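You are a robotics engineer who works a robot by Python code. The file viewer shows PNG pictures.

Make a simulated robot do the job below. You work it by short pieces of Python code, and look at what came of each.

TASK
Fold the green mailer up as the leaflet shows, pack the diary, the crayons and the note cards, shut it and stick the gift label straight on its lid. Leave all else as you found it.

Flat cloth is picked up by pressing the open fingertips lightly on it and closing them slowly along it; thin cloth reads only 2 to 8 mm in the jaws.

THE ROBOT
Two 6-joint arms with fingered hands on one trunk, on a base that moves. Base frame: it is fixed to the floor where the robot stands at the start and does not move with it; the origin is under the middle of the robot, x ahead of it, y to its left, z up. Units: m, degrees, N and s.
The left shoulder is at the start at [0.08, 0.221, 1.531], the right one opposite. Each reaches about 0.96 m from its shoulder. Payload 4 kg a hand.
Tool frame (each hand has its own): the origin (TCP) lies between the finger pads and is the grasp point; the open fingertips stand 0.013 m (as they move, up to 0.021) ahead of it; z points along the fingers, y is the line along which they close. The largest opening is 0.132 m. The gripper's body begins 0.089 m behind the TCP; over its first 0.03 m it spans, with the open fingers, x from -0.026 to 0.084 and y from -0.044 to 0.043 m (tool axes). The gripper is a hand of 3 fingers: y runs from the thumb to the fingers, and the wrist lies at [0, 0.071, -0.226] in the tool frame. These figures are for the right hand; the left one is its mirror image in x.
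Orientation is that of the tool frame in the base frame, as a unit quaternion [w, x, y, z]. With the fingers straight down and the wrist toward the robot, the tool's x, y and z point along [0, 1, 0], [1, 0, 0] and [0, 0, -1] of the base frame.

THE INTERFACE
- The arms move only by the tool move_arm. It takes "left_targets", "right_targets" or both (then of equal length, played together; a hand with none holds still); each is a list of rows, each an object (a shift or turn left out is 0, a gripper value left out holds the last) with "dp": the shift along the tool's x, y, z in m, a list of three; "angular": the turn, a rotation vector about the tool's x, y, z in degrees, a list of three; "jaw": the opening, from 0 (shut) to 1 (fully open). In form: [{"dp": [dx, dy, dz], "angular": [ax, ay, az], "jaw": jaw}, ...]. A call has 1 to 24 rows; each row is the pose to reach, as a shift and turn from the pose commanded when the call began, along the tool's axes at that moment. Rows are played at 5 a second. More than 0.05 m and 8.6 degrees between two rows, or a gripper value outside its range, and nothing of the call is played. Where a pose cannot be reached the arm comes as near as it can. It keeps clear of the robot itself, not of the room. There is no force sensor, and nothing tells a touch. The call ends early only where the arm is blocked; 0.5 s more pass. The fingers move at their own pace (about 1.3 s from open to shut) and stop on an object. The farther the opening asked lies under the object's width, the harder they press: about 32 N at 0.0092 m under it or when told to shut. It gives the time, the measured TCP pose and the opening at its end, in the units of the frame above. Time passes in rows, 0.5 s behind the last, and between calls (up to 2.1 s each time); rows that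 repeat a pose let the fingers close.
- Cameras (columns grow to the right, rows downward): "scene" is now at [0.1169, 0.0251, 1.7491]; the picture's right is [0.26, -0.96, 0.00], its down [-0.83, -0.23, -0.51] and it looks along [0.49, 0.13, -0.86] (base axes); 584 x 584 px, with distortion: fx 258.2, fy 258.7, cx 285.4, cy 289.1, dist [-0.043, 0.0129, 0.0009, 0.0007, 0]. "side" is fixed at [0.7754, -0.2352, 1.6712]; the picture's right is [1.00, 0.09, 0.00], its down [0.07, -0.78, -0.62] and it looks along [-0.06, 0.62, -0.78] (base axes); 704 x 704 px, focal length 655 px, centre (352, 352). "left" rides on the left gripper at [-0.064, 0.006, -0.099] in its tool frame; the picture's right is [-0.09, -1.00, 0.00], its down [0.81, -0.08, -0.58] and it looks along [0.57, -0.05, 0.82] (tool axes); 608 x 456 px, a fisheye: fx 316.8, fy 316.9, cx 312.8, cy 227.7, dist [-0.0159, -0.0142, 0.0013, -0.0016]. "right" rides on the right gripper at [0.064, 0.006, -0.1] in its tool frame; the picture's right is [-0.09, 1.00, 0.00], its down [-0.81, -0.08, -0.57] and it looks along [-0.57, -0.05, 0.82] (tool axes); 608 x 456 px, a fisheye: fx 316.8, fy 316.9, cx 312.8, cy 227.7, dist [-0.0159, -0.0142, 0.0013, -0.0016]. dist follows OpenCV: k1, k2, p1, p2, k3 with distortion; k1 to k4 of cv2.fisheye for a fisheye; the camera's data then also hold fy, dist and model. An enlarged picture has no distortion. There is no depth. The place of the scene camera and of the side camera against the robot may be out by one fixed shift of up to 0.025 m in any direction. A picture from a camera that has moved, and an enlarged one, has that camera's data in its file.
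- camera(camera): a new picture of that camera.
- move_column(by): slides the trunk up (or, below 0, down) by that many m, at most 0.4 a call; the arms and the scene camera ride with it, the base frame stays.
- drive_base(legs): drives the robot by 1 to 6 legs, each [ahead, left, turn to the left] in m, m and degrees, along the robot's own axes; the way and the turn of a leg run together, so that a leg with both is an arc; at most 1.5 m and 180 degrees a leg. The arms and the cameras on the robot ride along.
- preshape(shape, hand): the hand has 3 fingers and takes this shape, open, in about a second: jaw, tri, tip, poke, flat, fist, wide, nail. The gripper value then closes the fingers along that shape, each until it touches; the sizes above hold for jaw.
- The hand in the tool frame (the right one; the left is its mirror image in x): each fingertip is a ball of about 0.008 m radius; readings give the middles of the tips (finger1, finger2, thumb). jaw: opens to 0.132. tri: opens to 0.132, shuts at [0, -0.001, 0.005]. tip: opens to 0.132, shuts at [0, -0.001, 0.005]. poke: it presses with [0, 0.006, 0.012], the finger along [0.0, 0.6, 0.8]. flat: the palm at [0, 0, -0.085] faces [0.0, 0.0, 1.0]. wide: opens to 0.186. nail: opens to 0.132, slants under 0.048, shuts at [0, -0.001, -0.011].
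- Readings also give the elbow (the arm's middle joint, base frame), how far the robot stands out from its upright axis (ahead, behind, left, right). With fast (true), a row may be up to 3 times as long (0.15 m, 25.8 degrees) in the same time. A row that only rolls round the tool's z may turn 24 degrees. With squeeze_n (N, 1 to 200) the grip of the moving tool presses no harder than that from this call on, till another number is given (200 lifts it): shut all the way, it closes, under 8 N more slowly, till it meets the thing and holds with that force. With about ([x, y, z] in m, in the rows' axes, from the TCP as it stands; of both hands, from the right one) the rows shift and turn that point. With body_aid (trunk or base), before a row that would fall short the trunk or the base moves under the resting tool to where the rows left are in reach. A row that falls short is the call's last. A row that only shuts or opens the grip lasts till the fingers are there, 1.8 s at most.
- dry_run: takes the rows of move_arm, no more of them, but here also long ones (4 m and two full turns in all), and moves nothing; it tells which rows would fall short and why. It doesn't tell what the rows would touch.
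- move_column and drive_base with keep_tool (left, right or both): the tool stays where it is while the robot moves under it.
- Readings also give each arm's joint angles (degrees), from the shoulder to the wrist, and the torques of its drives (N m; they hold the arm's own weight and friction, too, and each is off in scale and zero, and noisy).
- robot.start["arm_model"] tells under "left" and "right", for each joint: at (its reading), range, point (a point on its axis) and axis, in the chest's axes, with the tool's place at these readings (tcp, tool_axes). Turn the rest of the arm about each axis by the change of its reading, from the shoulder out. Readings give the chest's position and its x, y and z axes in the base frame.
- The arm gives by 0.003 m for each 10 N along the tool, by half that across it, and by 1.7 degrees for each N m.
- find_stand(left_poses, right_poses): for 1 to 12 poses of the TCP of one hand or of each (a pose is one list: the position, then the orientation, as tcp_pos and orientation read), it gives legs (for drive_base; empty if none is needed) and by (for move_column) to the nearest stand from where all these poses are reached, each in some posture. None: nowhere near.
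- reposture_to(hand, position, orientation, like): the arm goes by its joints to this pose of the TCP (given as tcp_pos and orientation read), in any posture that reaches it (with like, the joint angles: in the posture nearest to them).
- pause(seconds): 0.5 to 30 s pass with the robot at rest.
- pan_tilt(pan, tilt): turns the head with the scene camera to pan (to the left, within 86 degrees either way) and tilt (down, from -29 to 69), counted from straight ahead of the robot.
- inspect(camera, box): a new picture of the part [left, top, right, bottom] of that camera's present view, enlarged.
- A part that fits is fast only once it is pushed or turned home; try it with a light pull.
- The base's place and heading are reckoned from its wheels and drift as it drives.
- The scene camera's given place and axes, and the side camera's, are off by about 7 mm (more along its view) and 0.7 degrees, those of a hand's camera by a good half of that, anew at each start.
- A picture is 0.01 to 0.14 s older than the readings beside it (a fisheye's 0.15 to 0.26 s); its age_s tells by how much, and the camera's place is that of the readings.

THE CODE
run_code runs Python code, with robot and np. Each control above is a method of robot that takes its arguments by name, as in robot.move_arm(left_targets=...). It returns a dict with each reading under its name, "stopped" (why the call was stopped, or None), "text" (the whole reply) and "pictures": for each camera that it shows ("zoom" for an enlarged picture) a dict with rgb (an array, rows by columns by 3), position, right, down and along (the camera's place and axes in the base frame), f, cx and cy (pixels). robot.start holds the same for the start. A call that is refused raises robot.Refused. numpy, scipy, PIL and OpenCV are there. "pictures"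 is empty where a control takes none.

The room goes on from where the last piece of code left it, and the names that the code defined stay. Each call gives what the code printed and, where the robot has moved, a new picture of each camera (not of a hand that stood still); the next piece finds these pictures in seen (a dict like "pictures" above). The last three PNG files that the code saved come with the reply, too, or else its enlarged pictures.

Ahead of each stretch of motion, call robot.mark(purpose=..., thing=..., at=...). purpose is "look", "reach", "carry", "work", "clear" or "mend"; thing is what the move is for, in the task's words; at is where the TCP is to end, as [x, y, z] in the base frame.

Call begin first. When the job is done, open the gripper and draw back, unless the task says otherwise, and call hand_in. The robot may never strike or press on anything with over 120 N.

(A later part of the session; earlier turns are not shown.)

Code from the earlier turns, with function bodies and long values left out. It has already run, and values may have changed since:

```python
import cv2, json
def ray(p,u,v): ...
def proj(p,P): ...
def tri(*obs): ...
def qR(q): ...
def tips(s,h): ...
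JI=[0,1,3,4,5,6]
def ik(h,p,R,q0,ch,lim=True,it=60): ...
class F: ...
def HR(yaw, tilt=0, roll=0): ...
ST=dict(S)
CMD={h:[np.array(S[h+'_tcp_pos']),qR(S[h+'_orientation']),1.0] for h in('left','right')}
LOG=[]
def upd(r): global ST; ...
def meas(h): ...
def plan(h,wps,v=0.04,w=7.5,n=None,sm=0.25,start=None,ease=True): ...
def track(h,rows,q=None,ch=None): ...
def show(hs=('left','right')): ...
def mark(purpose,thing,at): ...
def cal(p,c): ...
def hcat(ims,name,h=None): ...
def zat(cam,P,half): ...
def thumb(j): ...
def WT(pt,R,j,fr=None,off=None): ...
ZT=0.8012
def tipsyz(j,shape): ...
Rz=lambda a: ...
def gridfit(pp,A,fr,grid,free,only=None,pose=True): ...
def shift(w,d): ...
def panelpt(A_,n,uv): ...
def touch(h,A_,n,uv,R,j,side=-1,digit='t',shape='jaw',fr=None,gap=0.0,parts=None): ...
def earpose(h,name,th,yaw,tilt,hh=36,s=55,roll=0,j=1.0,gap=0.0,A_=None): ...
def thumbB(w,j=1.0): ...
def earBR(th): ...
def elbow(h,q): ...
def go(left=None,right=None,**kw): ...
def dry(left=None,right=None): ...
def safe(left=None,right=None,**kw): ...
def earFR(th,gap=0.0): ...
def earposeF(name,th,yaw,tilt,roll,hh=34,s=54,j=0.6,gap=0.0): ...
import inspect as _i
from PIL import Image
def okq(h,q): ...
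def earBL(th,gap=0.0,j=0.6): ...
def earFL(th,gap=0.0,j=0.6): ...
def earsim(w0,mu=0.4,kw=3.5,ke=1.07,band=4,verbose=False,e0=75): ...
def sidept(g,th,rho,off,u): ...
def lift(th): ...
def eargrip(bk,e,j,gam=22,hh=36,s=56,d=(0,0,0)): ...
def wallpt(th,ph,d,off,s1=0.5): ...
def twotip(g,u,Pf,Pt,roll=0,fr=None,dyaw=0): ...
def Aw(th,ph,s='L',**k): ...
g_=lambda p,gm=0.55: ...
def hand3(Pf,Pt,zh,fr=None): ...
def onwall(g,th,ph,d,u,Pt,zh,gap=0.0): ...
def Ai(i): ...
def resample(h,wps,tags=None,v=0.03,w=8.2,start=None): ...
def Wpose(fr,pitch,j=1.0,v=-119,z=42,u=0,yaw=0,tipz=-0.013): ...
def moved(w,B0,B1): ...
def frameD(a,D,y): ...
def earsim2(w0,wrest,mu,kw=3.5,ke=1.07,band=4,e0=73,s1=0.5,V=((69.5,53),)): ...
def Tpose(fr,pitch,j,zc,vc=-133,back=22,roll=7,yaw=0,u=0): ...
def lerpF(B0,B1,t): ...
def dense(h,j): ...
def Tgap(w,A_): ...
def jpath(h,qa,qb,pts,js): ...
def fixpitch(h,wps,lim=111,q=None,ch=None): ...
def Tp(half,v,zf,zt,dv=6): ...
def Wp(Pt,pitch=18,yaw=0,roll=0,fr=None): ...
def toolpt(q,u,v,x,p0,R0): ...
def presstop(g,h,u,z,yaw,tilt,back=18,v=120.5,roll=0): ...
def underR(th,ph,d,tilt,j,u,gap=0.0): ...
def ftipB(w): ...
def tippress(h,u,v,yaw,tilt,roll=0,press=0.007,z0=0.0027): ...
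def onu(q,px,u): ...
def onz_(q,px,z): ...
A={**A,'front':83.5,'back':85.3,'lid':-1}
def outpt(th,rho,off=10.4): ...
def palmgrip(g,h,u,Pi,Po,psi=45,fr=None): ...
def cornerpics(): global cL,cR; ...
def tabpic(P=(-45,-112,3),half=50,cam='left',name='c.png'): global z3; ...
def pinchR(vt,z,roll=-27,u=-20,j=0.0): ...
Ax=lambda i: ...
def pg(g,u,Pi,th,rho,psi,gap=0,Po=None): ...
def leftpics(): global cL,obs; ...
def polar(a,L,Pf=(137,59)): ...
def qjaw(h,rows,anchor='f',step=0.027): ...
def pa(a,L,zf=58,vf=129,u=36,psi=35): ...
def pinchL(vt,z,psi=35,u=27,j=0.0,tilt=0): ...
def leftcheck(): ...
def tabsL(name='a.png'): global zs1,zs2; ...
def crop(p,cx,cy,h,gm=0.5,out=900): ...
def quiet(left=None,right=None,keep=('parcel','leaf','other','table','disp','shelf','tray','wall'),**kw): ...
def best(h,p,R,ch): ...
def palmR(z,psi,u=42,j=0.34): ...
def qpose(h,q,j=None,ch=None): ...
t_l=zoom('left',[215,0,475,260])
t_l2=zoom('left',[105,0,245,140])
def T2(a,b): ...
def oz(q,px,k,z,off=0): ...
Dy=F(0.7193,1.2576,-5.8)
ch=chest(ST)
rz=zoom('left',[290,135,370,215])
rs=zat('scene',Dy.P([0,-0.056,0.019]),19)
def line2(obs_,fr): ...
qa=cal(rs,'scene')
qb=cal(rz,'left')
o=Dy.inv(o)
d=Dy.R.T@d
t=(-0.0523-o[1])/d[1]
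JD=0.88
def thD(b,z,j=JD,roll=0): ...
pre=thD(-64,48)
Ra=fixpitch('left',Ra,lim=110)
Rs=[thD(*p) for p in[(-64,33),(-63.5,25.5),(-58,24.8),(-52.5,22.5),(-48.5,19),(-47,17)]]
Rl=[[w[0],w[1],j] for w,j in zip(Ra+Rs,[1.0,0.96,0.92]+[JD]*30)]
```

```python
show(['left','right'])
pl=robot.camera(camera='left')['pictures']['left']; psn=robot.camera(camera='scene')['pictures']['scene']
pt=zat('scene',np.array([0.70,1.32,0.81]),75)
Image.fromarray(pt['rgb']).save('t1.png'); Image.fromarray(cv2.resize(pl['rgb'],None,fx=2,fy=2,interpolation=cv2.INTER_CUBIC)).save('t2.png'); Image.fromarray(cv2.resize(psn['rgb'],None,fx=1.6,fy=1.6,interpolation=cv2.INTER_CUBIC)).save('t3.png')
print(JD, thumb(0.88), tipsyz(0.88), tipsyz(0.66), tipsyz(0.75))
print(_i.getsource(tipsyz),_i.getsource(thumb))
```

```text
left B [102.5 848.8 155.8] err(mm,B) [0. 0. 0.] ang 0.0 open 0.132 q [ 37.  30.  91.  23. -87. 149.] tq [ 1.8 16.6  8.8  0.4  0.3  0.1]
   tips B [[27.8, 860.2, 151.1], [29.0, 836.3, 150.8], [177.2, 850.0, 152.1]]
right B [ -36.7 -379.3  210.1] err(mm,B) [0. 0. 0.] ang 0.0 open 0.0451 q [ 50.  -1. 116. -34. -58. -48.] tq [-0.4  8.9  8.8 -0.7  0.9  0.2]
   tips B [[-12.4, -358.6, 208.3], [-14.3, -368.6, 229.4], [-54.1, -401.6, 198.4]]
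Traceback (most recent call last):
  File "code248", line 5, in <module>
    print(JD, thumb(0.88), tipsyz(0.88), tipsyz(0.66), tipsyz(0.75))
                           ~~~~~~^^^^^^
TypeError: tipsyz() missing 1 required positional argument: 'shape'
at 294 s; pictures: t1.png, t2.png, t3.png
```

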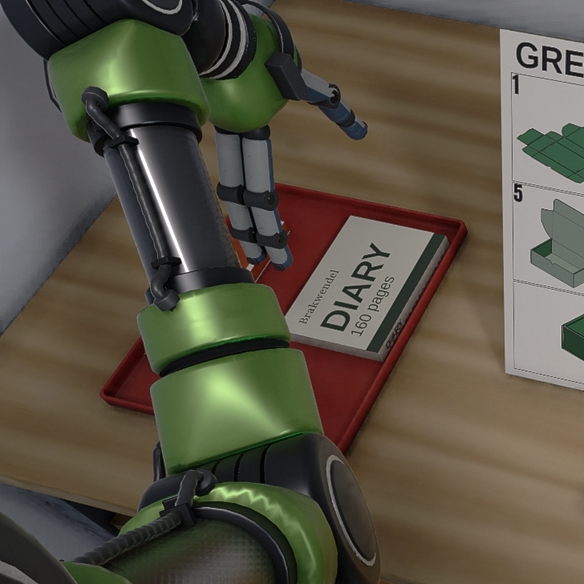

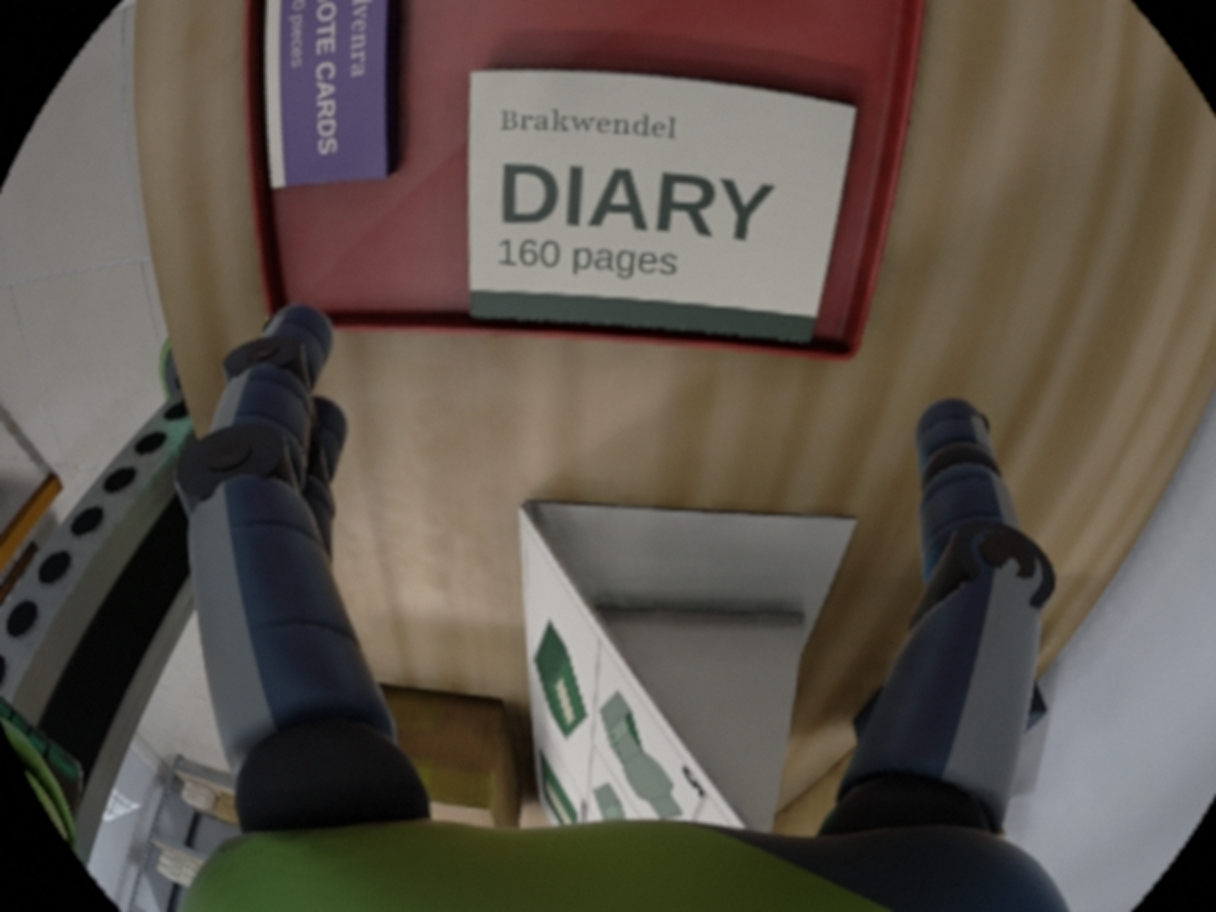

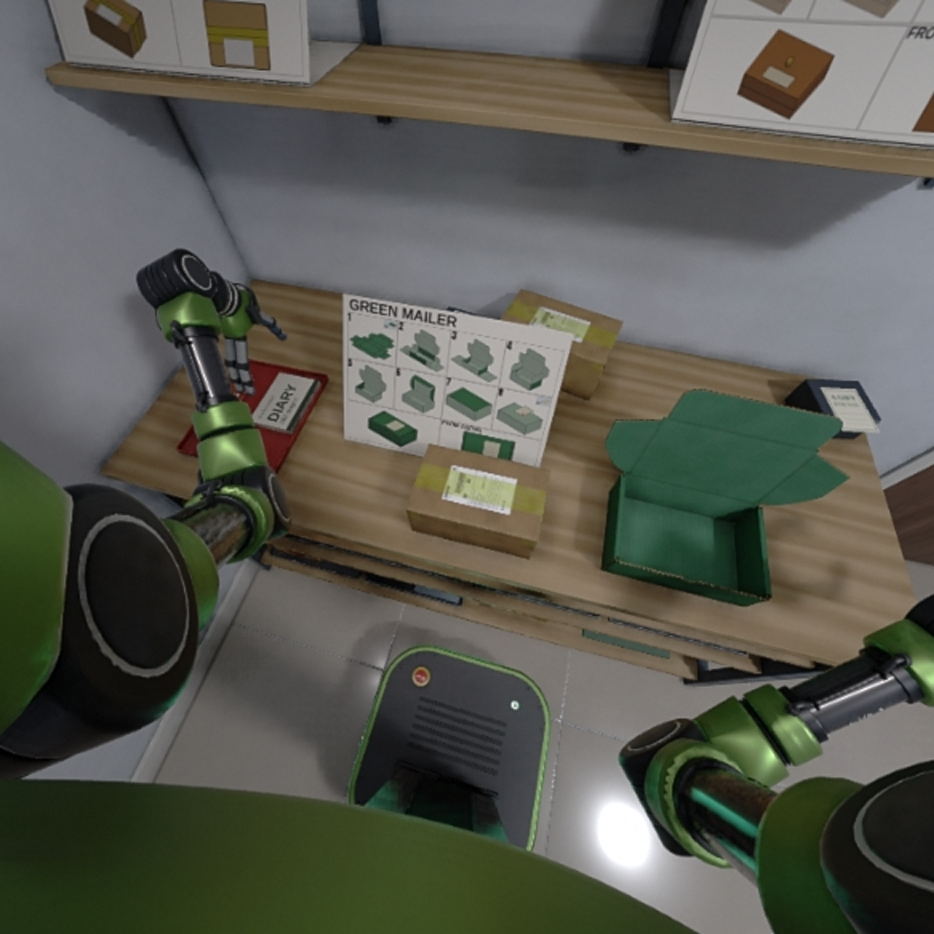

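```python
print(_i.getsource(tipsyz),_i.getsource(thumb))
for j in (1,0.88,0.8,0.75,0.66): print(j,tipsyz(j,'jaw'))
RL=-5
w1=thD(-64,48,roll=RL)
rows=fixpitch('left',plan('left',[w1],v=0.03,w=8.0))
T=track('left',rows)
for r,(q,e) in zip(rows,T): print((Dy.inv(r[0])*1000).round(0),q.round(0),round(e,4),round(r[2],2))
quiet(left=rows)
sc=[thD(*bz,roll=RL) for bz in [(-64,33),(-63.5,25.5),(-58,24.8),(-52.5,22.5),(-48.5,19),(-47,17)]]
for r,(q,e) in zip(sc,track('left',sc,q=T[-1][0])): print((Dy.inv(r[0])*1000).round(1),q.round(0),round(e,4))
print(dry(left=[rows[-1]]+sc))
```

```text
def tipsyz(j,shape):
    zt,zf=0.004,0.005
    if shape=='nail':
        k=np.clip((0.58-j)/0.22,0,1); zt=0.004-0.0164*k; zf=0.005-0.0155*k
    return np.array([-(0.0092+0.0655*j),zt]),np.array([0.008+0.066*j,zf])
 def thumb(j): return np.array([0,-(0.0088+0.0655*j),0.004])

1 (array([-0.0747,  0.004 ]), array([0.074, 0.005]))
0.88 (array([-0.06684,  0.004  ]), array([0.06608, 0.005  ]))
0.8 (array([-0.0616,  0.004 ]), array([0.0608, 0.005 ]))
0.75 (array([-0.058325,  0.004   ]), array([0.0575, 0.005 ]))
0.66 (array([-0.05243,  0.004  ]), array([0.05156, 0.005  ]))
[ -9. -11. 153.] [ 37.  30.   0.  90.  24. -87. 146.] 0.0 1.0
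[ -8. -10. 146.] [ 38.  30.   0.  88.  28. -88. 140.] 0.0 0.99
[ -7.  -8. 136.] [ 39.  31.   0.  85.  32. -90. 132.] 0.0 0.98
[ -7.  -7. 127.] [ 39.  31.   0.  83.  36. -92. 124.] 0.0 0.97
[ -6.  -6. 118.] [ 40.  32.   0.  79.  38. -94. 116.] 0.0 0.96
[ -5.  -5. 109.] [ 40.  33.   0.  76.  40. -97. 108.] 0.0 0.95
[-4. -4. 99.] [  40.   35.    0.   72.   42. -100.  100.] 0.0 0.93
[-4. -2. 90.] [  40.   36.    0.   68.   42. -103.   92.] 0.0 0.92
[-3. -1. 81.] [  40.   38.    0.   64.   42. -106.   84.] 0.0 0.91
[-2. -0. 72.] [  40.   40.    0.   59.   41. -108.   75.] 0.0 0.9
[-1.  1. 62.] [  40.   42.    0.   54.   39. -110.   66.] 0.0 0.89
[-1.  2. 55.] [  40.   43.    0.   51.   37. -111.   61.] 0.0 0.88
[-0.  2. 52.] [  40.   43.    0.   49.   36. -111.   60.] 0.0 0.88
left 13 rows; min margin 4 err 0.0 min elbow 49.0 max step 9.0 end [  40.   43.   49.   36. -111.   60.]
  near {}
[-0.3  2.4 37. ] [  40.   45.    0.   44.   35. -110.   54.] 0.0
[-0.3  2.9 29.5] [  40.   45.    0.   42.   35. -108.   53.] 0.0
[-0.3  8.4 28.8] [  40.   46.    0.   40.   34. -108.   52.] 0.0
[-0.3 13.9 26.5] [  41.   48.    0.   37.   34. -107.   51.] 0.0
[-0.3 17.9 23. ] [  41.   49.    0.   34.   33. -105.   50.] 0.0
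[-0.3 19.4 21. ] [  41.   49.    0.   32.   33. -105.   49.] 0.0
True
at 294 s; pictures: scene, side
```

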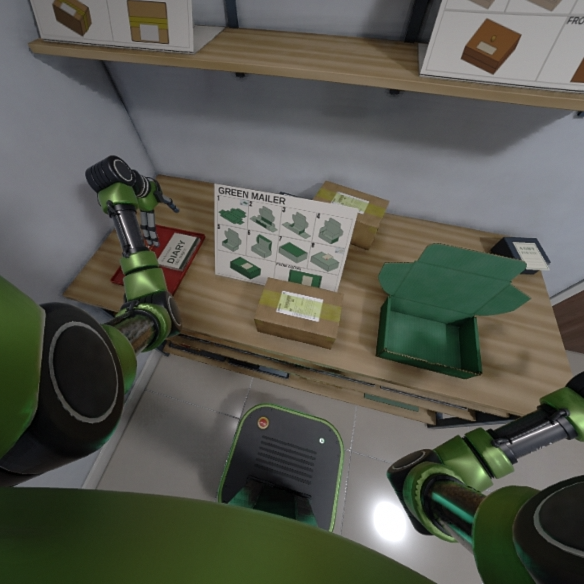

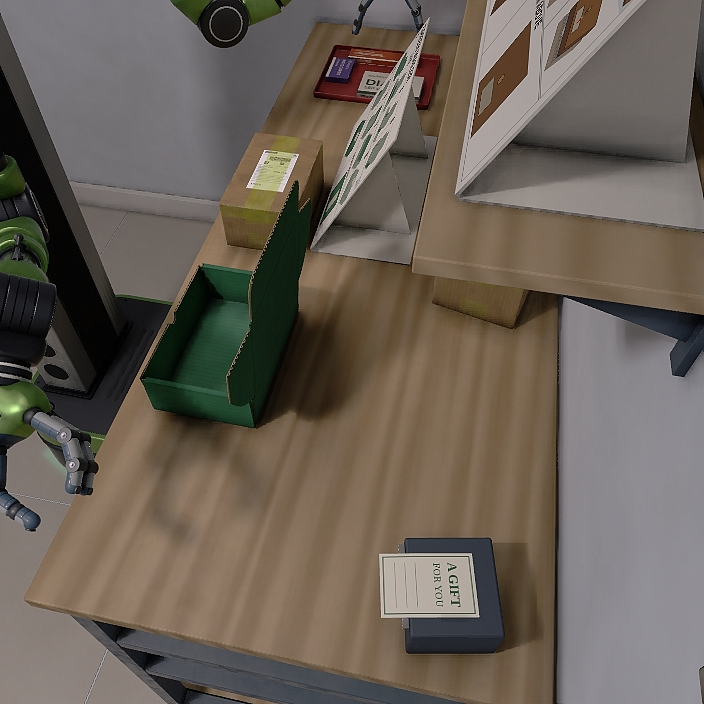

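```python
rows=fixpitch('left',plan('left',[thD(-64,48,roll=RL),thD(-64,33,roll=RL)],v=0.03,w=8.0))
if quiet(left=rows):
    mark('reach','the diary',rows[-1][0]); r=go(left=rows)
pl=robot.camera(camera='left')['pictures']['left']; q=cal(pl,'left')
im=cv2.resize(pl['rgb'],None,fx=2.5,fy=2.5,interpolation=cv2.INTER_CUBIC)
def drawpoly(im,q,P,k,col=(255,255,0),closed=True):
    P=np.array(P)
    for a,b in zip(P,np.roll(P,-1,0)) if closed else zip(P,P[1:]):
        for u,v in proj(q,np.linspace(a,b,25)):
            if abs(u)<3000 and abs(v)<3000: cv2.circle(im,(int((u+0.5)*k-0.5),int((v+0.5)*k-0.5)),1,col,-1)
def rect(fr,l,w,z,c=(0,0)): return fr.P(np.array([[c[0]+sx*l/2,c[1]+sy*w/2,z] for sx,sy in((-1,-1),(1,-1),(1,1),(-1,1))])/1000)
drawpoly(im,q,rect(Dy,147,104.5,20.3),2.5)
Image.fromarray(im).save('t1.png')
pt=zat('scene',Dy.P([0,0,0.02]),45); q2=cal(pt,'scene'); im=pt['rgb'].copy(); drawpoly(im,q2,rect(Dy,147,104.5,20.3),1); Image.fromarray(im).save('t2.png')
```

```text
left 13 rows; min margin 4 err 0.0 min elbow 44.0 max step 9.0 end [  40.   45.   44.   35. -110.   54.]
  near {}
left B [110.9 864.3  38.4] err(mm,B) [-0.1  1.9  1.4] ang 0.12 open 0.1167 q [  40.   45.   44.   35. -110.   54.] tq [ 1.2 20.1  7.8  0.5 -0.4  0.1]
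   tips B [[121.8, 930.7, 32.9], [98.6, 929.7, 32.3], [111.6, 797.6, 35.0]]
at 297 s; pictures: scene, left, side, t1.png, t2.png
```

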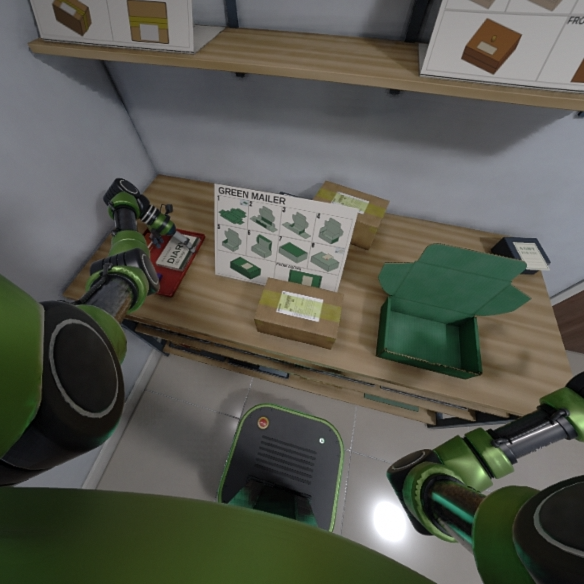

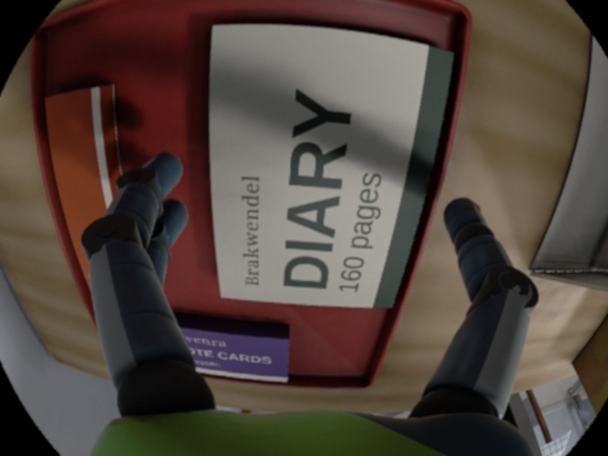

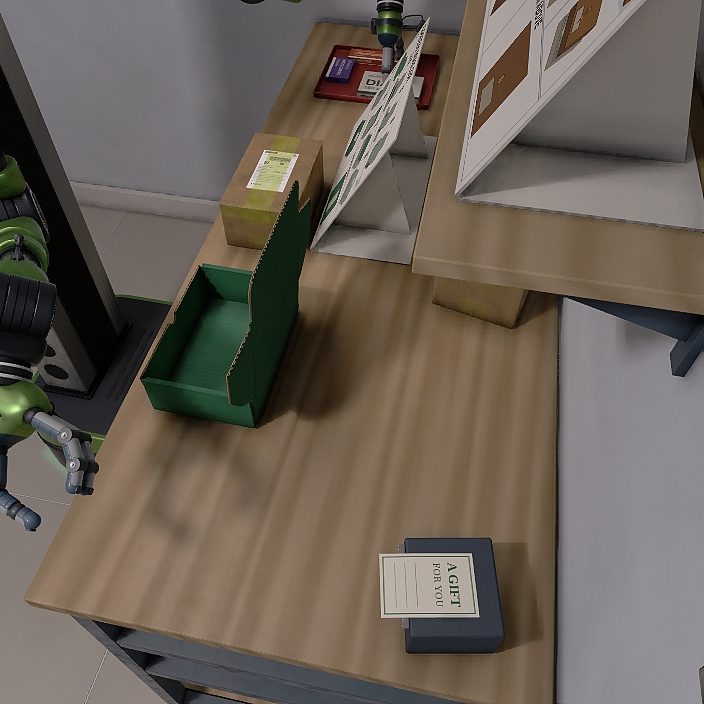

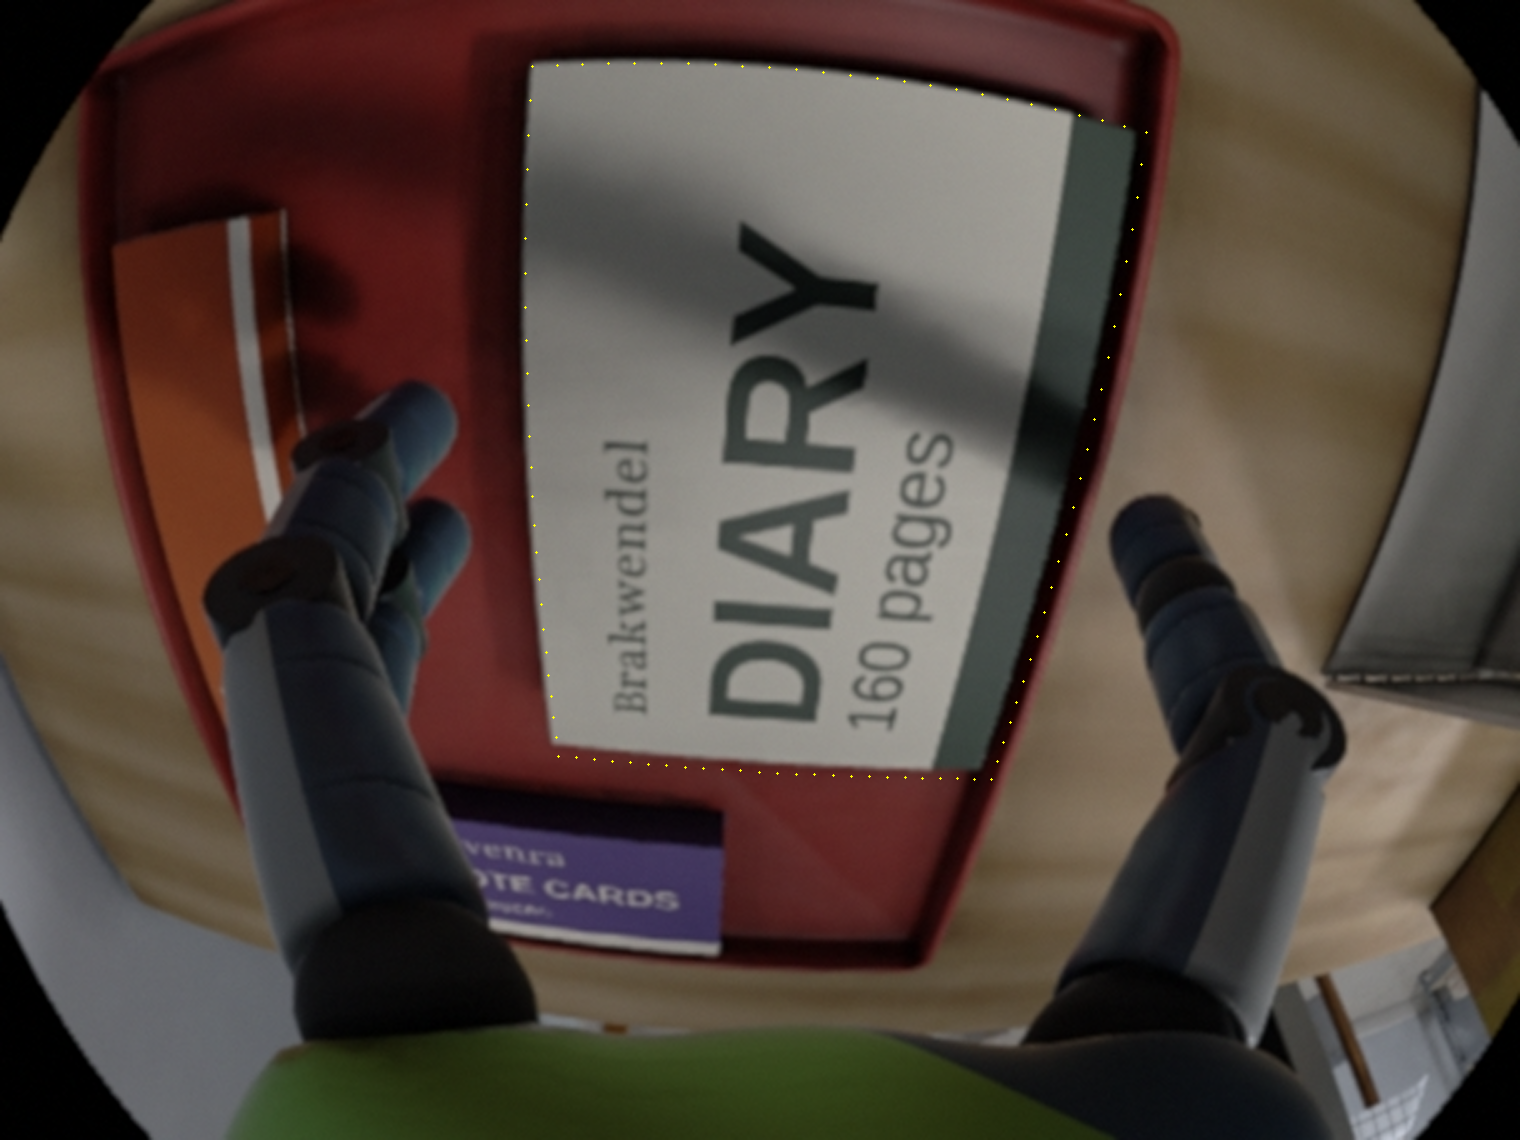

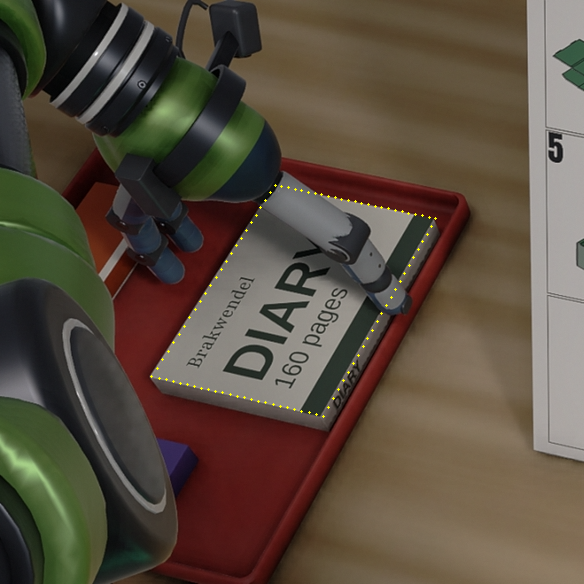

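```python
print(t_l['position'],t_l2['position'],pl['position'])
qa=cal(t_l2,'left'); qb=cal(pl,'left')
def sub(p,pts,win=4):
    g=cv2.cvtColor(p['rgb'],cv2.COLOR_RGB2GRAY); c=np.array(pts,np.float32).reshape(-1,1,2)
    return cv2.cornerSubPix(g,c.copy(),(win,win),(-1,-1),(3,40,0.01)).reshape(-1,2)
a=(np.array([(471,71),(856,106),(812,342),(471,316),(472,291),(816,317)])+0.5)/2-0.5
b=(np.array([(554,744),(531,65),(1136,130),(981,768),(934,769),(1072,113)])+0.5)/2.5-0.5
for x,y in zip(a,b):
    X,e=tri((qa,*x),(qb,*y)); print((Dy.inv(X)*1000).round(1),e)
# rim outer corners
for x,y in (((860,357),(1178,22)),((268,327),(930,968))):
    X,e=tri((qa,*((np.array(x)+0.5)/2-0.5)),(qb,*((np.array(y)+0.5)/2.5-0.5))); print('rim',(Dy.inv(X)*1000).round(1),e)
print('tips',[(Dy.inv(np.array(t))*1000).round(1) for t in (ST['left_fingertips'].values() if isinstance(ST['left_fingertips'],dict) else ST['left_fingertips'])])
p_,R_=meas('left'); print(Dy.inv(p_)*1000, 'cam in tool', R_.T@(pl['position']-p_))
```

```text
[0.7109 1.3111 1.0579] [0.7109 1.3111 1.0579] [0.7771 1.2609 0.946 ]
[-246.2  123.8 -167. ] [0.012, 0.012]
[ 26.2  -4.  344.4] [0.044, 0.044]
[ 22.5  65.1 312.3] [0.0248, 0.0248]
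[-19.8  29.2 148. ] [0.0631, 0.0631]
[-34.6  28.9 128. ] [0.0622, 0.0622]
[ 24.4  60.6 331.8] [0.0199, 0.0199]
rim [  7.   64.9 290.4] [0.0186, 0.0186]
rim [-80.6  21.2 107. ] [0.0559, 0.0559]
tips [array([ -606.5, -1259.1,  -794.8]), array([ -583.4, -1257.4,  -796.2]), array([ -581.2, -1390.1,  -797.7])]
[-0.44464771  4.37747512 38.4       ] cam in tool [-0.06676905  0.00451773 -0.10091825]
at 297 s; pictures: none, as the robot has not moved
```

```python
for p in (t_l,t_l2): print(p['rgb'].shape,p['f'],p.get('model'))
raw=[p for p in (t_l,t_l2) if p.get('model')=='fisheye'][0]; qa=cal(raw,'left')
for x,y in zip(a,b):
    X,e=tri((qa,*x),(qb,*y)); print((Dy.inv(X)*1000).round(1),e)
for x,y in (((860,357),(1178,22)),((268,327),(930,968))):
    X,e=tri((qa,*((np.array(x)+0.5)/2-0.5)),(qb,*((np.array(y)+0.5)/2.5-0.5))); print('rim',(Dy.inv(X)*1000).round(1),e)
print(ST['left_fingertips']); print([(Dy.inv(t)*1000).round(1) for t in tips('left')] if not isinstance(tips('left'),dict) else tips('left'))
```

```text
(608, 608, 3) 531.4 None
(608, 608, 3) 698.2 None
Traceback (most recent call last):
  File "code253", line 2, in <module>
    raw=[p for p in (t_l,t_l2) if p.get('model')=='fisheye'][0]; qa=cal(raw,'left')
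        ~~~~~~~~~~~~~~~~~~~~~~~~~~~~~~~~~~~~~~~~~~~~~~~~~~~~^^^
IndexError: list index out of range
at 297 s; pictures: none, as the robot has not moved
```

```python
L0=LOG[-2]; p0=np.array(L0['left_tcp_pos']); R0=qR(L0['left_orientation']); p1,R1=meas('left')
print(p0, p0+R0@(R1.T@(pl['position']-p1)))
raw=dict(pl); raw['position']=np.array(t_l['position'])
for k in('right','down','along'): raw[k]=R0@R1.T@np.array(pl[k])
qa=cal(raw,'left')
for x,y in zip(a,b):
    X,e=tri((qa,*x),(qb,*y)); print((Dy.inv(X)*1000).round(1),e)
for x,y in (((860,357),(1178,22)),((268,327),(930,968))):
    X,e=tri((qa,*((np.array(x)+0.5)/2-0.5)),(qb,*((np.array(y)+0.5)/2.5-0.5))); print('rim',(Dy.inv(X)*1000).round(1),e)
print(ST['left_fingertips'])
print('camtool now',R1.T@(pl['position']-p1),' hover',R0.T@(t_l['position']-p0))
```

```text
[0.7092 1.2476 0.957 ] [0.71217533 1.3147377  1.05773077]
[-74.5  53.4  15.8] [0.0012, 0.0012]
[73.8 53.  18.1] [0.0003, 0.0003]
[ 73.9 -52.   17.8] [0.0006, 0.0006]
[-75.4 -52.3  14.7] [0.0011, 0.0011]
[-74.  -39.6  16.9] [0.0013, 0.0013]
[ 74.1 -40.6  15.3] [0.0009, 0.0009]
rim [ 95.7 -54.4  24.2] [0.0, 0.0]
rim [-184.7  -63.2    7. ] [0.0004, 0.0004]
[[-0.0113, 0.0662, 0.0064], [0.0118, 0.0656, 0.005], [0.0006, -0.0667, 0.0035]]
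camtool now [-0.06676905  0.00451773 -0.10091825]  hover [-0.063015    0.00539567 -0.10107397]
at 297 s; pictures: none, as the robot has not moved
```

```python
r=robot.camera(camera='left'); print([k for k in r if k!='pictures'])
r=upd(robot.pause(seconds=0.5)); show(['left'])
pl=robot.camera(camera='left')['pictures']['left']; p1,R1=meas('left'); print(Dy.inv(p1)*1000,'camtool',R1.T@(pl['position']-p1), pl['position'])
print((Dy.inv(tips(ST,'left'))*1000).round(1))
print(Dy.inv(CMD['left'][0])*1000)
```

```text
['stopped', 'text', 'taken']
left B [111.  864.1  38.5] err(mm,B) [0.  1.7 1.5] ang 0.13 open 0.1167 q [  40.   45.   44.   35. -110.   54.] tq [ 1.9 19.7  9.   0.7 -0.2  0.2]
   tips B [[121.9, 930.5, 33.0], [98.8, 929.5, 32.4], [111.7, 797.4, 35.1]]
[-0.32494838  4.18860461 38.5       ] camtool [-0.06666807  0.00441791 -0.10094251] [0.7773 1.2606 0.946 ]
[[ 11.4  70.4  33. ]
 [-11.7  69.8  32.4]
 [ -0.6 -62.5  35.1]]
[-0.34862297  2.44       36.98477879]
at 297 s; pictures: scene, side
```

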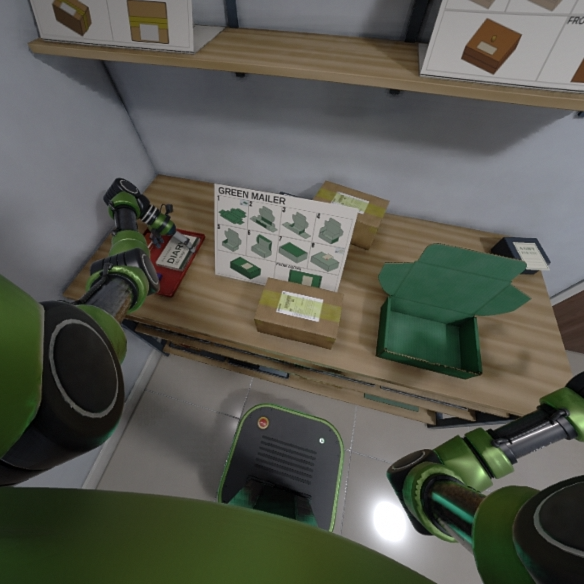

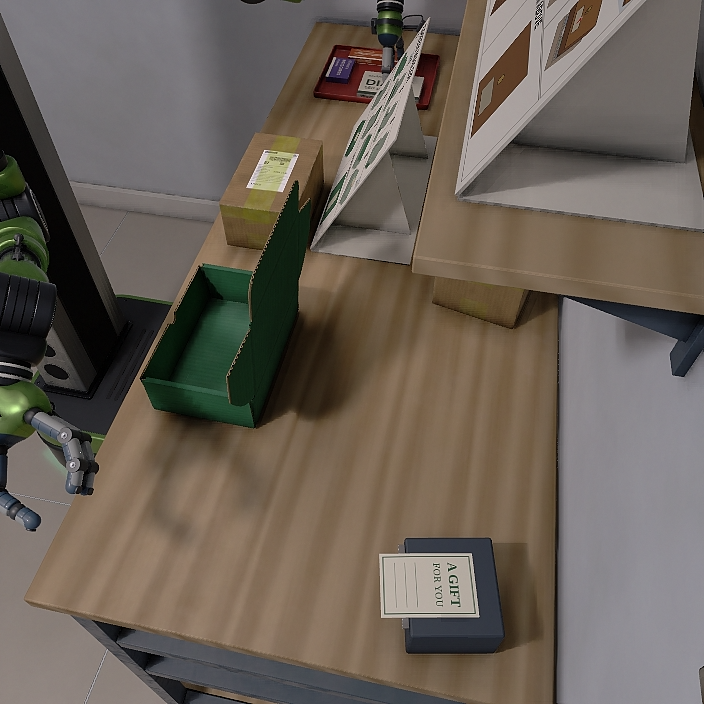

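```python
from scipy.optimize import least_squares
qb=cal(pl,'left'); print('cal cam in tool',R1.T@(qb['position']-p1)*1000)
im=cv2.resize(np.clip(pl['rgb']*1.6,0,255).astype(np.uint8),None,fx=2.5,fy=2.5,interpolation=cv2.INTER_CUBIC)
def circ(im,q,P,r,k,col):
    d=P-q['position']; d/=np.linalg.norm(d); e1=np.cross(d,[0,0,1.]); e1/=np.linalg.norm(e1); e2=np.cross(d,e1)
    t=np.linspace(0,2*np.pi,40)[:,None]
    for u,v in proj(q,P+r*(np.cos(t)*e1+np.sin(t)*e2)): cv2.circle(im,(int((u+0.5)*k-0.5),int((v+0.5)*k-0.5)),1,col,-1)
for t,rr in zip(tips(ST,'left'),(0.008,0.008,0.009)): circ(im,qb,t,rr,2.5,(255,255,0))
def res(x):
    fr=F(x[0],x[1],x[2]); P=fr.P(np.array([[-74,52.5,x[3]],[74,52.5,x[3]],[74,-52.5,x[3]],[-74,-52.5,x[3]]])/1000)
    return (proj(qb,P)-b[:4]).ravel()
s=least_squares(res,[Dy.o[0],Dy.o[1],Dy.a,18],x_scale=[1e-3,1e-3,1,1]); print(s.x,s.fun.round(1),Dy.inv([s.x[0],s.x[1],ZT])*1000)
drawpoly(im,qb,rect(F(*s.x[:3]),148,105,s.x[3]),2.5,(255,0,255))
Image.fromarray(im[250:900,200:1400]).save('t1.png')
```

```text
cal cam in tool [ -68.46869375    6.17942698 -109.62327071]
[ 0.71968695  1.25877995 -6.08172361 16.47208549] [ 0.   0.1  0.5 -0.3 -0.8 -0.2  0.2  0.8] [0.2657272  1.21301135 0.        ]
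at 297 s; pictures: t1.png
```

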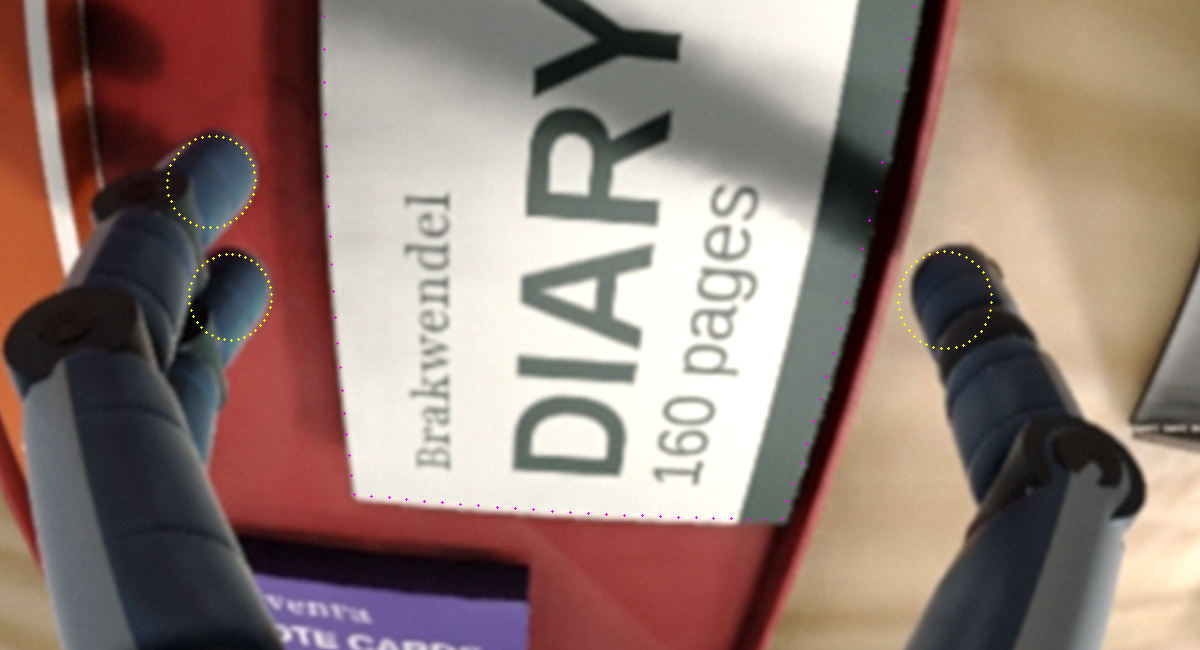

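```python
Dy2=F(*s.x[:3]); ztop=s.x[3]
pt=zat('scene',Dy.P([0,-0.04,0.02]),24); q2=cal(pt,'scene')
im=cv2.resize(np.clip(pt['rgb']*1.7,0,255).astype(np.uint8),None,fx=2,fy=2,interpolation=cv2.INTER_CUBIC)
drawpoly(im,q2,rect(Dy2,148,105,ztop),2,(255,255,0)); drawpoly(im,q2,rect(Dy2,148,105,ztop-14),2,(0,255,255))
circ(im,q2,tips(ST,'left')[2],0.0085,2,(255,255,0))
for t in tips(ST,'left')[:2]: circ(im,q2,t,0.008,2,(255,255,0))
Image.fromarray(im).save('t1.png'); print(q2['position'],pt['f'])
```

```text
[0.19167313 0.77826014 1.55369594] 3058.2
at 297 s; pictures: t1.png
```

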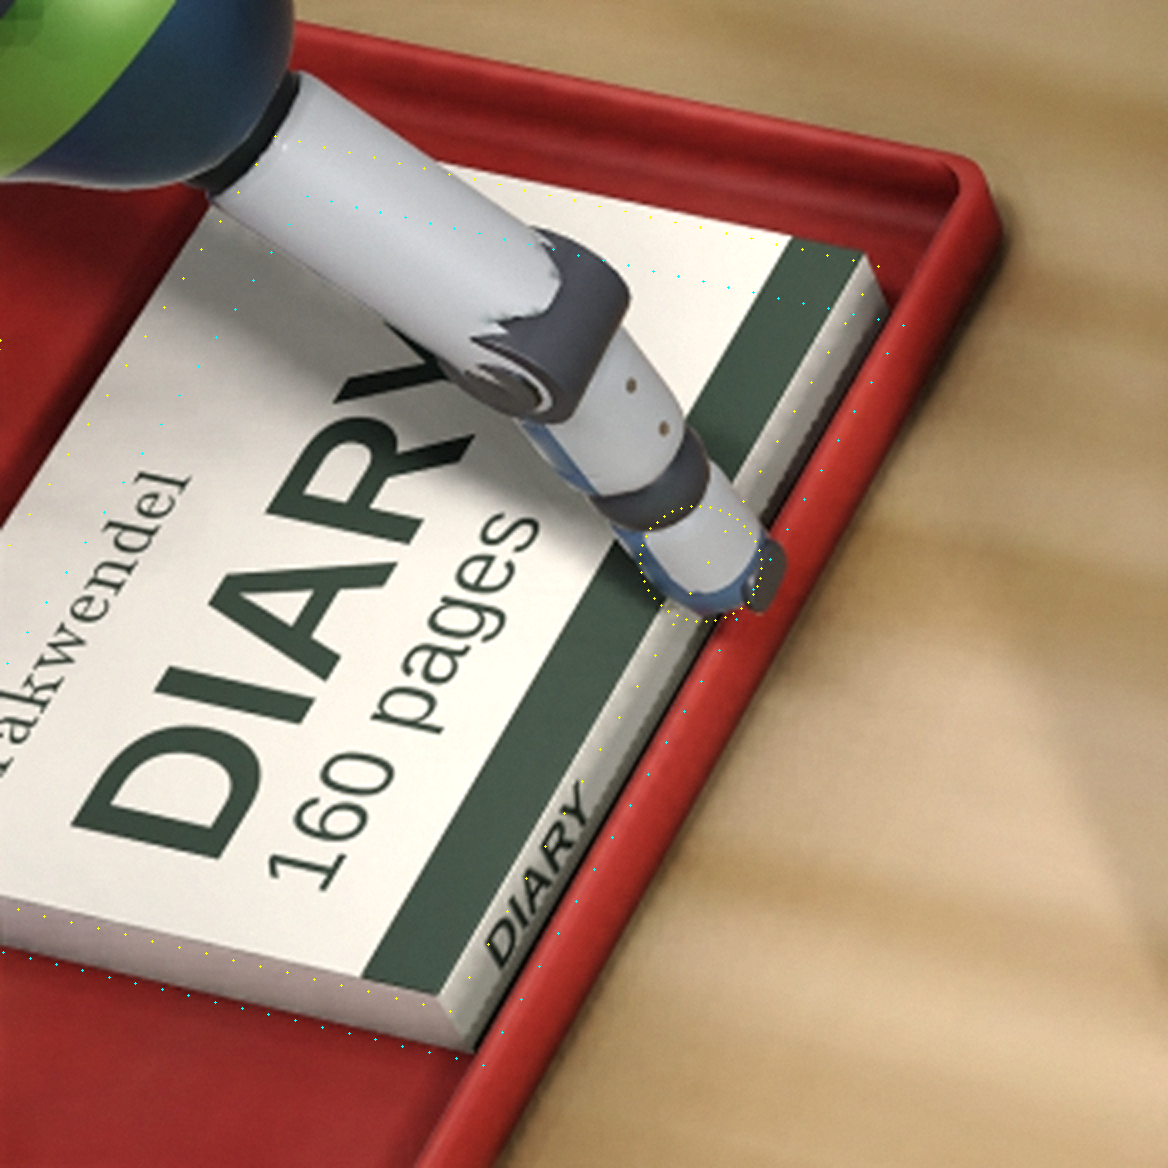

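```python
def onD(q,px,z,fr=None):
    fr=fr or Dy; o,d=ray(q,*px); X=o+d*(ZT+z/1000-o[2])/d[2]; return (fr.inv(X)*1000).round(1)
for px in [(286,211),(113,245),(303,430),(722,812),(720,955)]: print(px,onD(qb,(np.array(px)+0.5)/2.5-0.5,16.5))
sc=[thD(b_,z_,roll=r_) for b_,z_,r_ in [(-63.5,24,-5.5),(-63,19.8,-6),(-58,19.3,-6.3),(-52,17.2,-6.6),(-47,13.8,-7),(-44.5,11.8,-7)]]
for r,(q,e) in zip(sc,track('left',sc)): print((Dy.inv(r[0])*1000).round(1),q.round(0),round(e,4))
quiet(left=sc)
sc2=[WT(np.array([a_,b_,z_])/1000,HR(90,0,r_),JD,Dy) for a_,b_,z_,r_ in [(-2,-63.5,24,-5),(-4,-63,19.8,-5),(-4,-58,19.3,-5),(-4,-52,17.2,-5),(-4,-47,13.8,-5),(-4,-44.5,11.8,-5)]]
for r,(q,e) in zip(sc2,track('left',sc2)): print((Dy.inv(r[0])*1000).round(1),q.round(0),round(e,4))
quiet(left=sc2)
```

```text
(286, 211) [ 51.3 104.7  16.5]
(113, 245) [ 51.4 159.2  16.5]
(303, 430) [  5.1 105.3  16.5]
(722, 812) [-92.6  12.5  16.5]
(720, 955) [-162.7   11.2   16.5]
[-0.4  2.9 28. ] [  40.   45.    0.   43.   35. -108.   53.] 0.0
[-0.4  3.4 23.8] [  40.   44.    0.   42.   35. -108.   52.] 0.0
[-0.4  8.4 23.3] [  41.   45.    0.   41.   35. -107.   52.] 0.0
[-0.5 14.4 21.2] [  41.   46.    0.   38.   35. -106.   50.] 0.0
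[-0.5 19.4 17.8] [  41.   47.    0.   36.   34. -105.   49.] 0.0
[-0.5 21.9 15.8] [  42.   48.    0.   34.   34. -104.   48.] 0.0
left 6 rows; min margin 7 err 0.0 min elbow 34.0 max step 3.0 end [  42.   48.   34.   34. -104.   48.]
  near {'l:ftip/table': (1, 5), 'l:ttip/table': (3, 5)}
[-2.3  2.9 28. ] [  40.   44.    0.   43.   35. -109.   54.] 0.0
[-4.3  3.4 23.8] [  40.   44.    0.   42.   34. -108.   53.] 0.0
[-4.3  8.4 23.3] [  40.   45.    0.   40.   34. -108.   52.] 0.0
[-4.3 14.4 21.2] [  41.   47.    0.   37.   34. -107.   51.] 0.0
[-4.3 19.4 17.8] [  41.   48.    0.   34.   33. -105.   49.] 0.0
[-4.3 21.9 15.8] [  41.   49.    0.   32.   33. -104.   49.] 0.0
left 6 rows; min margin 6 err 0.0 min elbow 32.0 max step 3.0 end [  41.   49.   32.   33. -104.   49.]
  near {'l:ftip/table': (2, 5), 'l:ttip/table': (3, 5)}
at 297 s; pictures: scene, side
```

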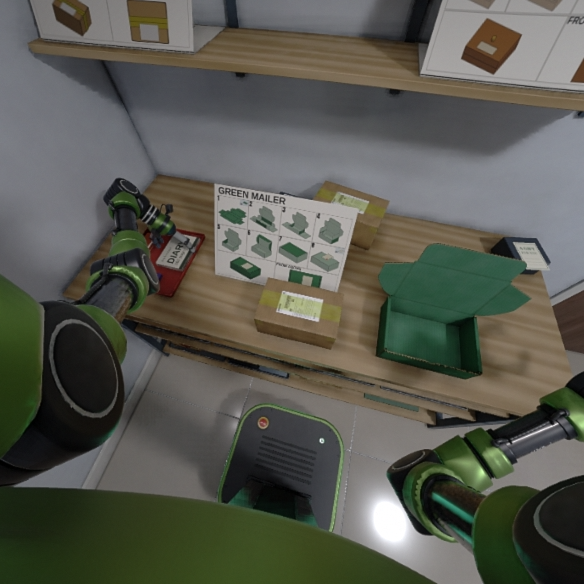

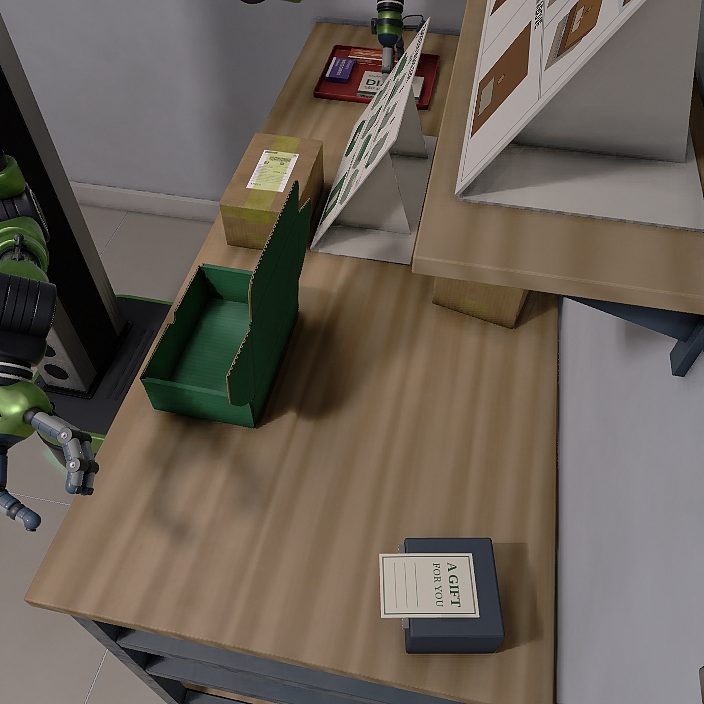

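```python
sc=[WT(np.array([a_,b_,z_])/1000,HR(90,0,-5),j_,Dy) for a_,b_,z_,j_ in [(-1,-64,26,.88),(-2,-63.5,20.5,.88),(-3,-61.5,19.5,.88),(-3,-57.5,19.2,.88),(-3,-52,17.2,.845),(-3,-47.5,14,.845),(-3,-45,12,.845)]]
if quiet(left=sc):
    mark('reach','the diary',sc[-1][0]); r=go(left=sc)
print((Dy.inv(tips(ST,'left'))*1000).round(1))
pl=robot.camera(camera='left')['pictures']['left']
pt=zat('scene',Dy.P([0,0.0,0.02]),34)
hcat([np.clip(pt['rgb']*1.5,0,255).astype(np.uint8),np.clip(pl['rgb']*1.5,0,255).astype(np.uint8)],'t1.png',h=800)
```

```text
left 7 rows; min margin 6 err 0.0 min elbow 33.0 max step 3.0 end [  41.   49.   33.   33. -105.   49.]
  near {'l:ftip/table': (2, 6), 'l:ttip/table': (3, 6)}
left B [108.8 879.4  22.9] err(mm,B) [1.  0.3 6.9] ang 1.15 open 0.1131 q [  41.   50.   30.   34. -104.   49.] tq [ 2.4 14.8  4.6 -0.6  0.2  0.3]
   tips B [[120.6, 944.1, 18.0], [96.6, 943.8, 15.7], [109.9, 809.7, 21.6]]
[[ 10.4  84.   18. ]
 [-13.7  84.1  15.7]
 [ -2.2 -50.2  21.6]]
at 299 s; pictures: scene, left, side, t1.png
```

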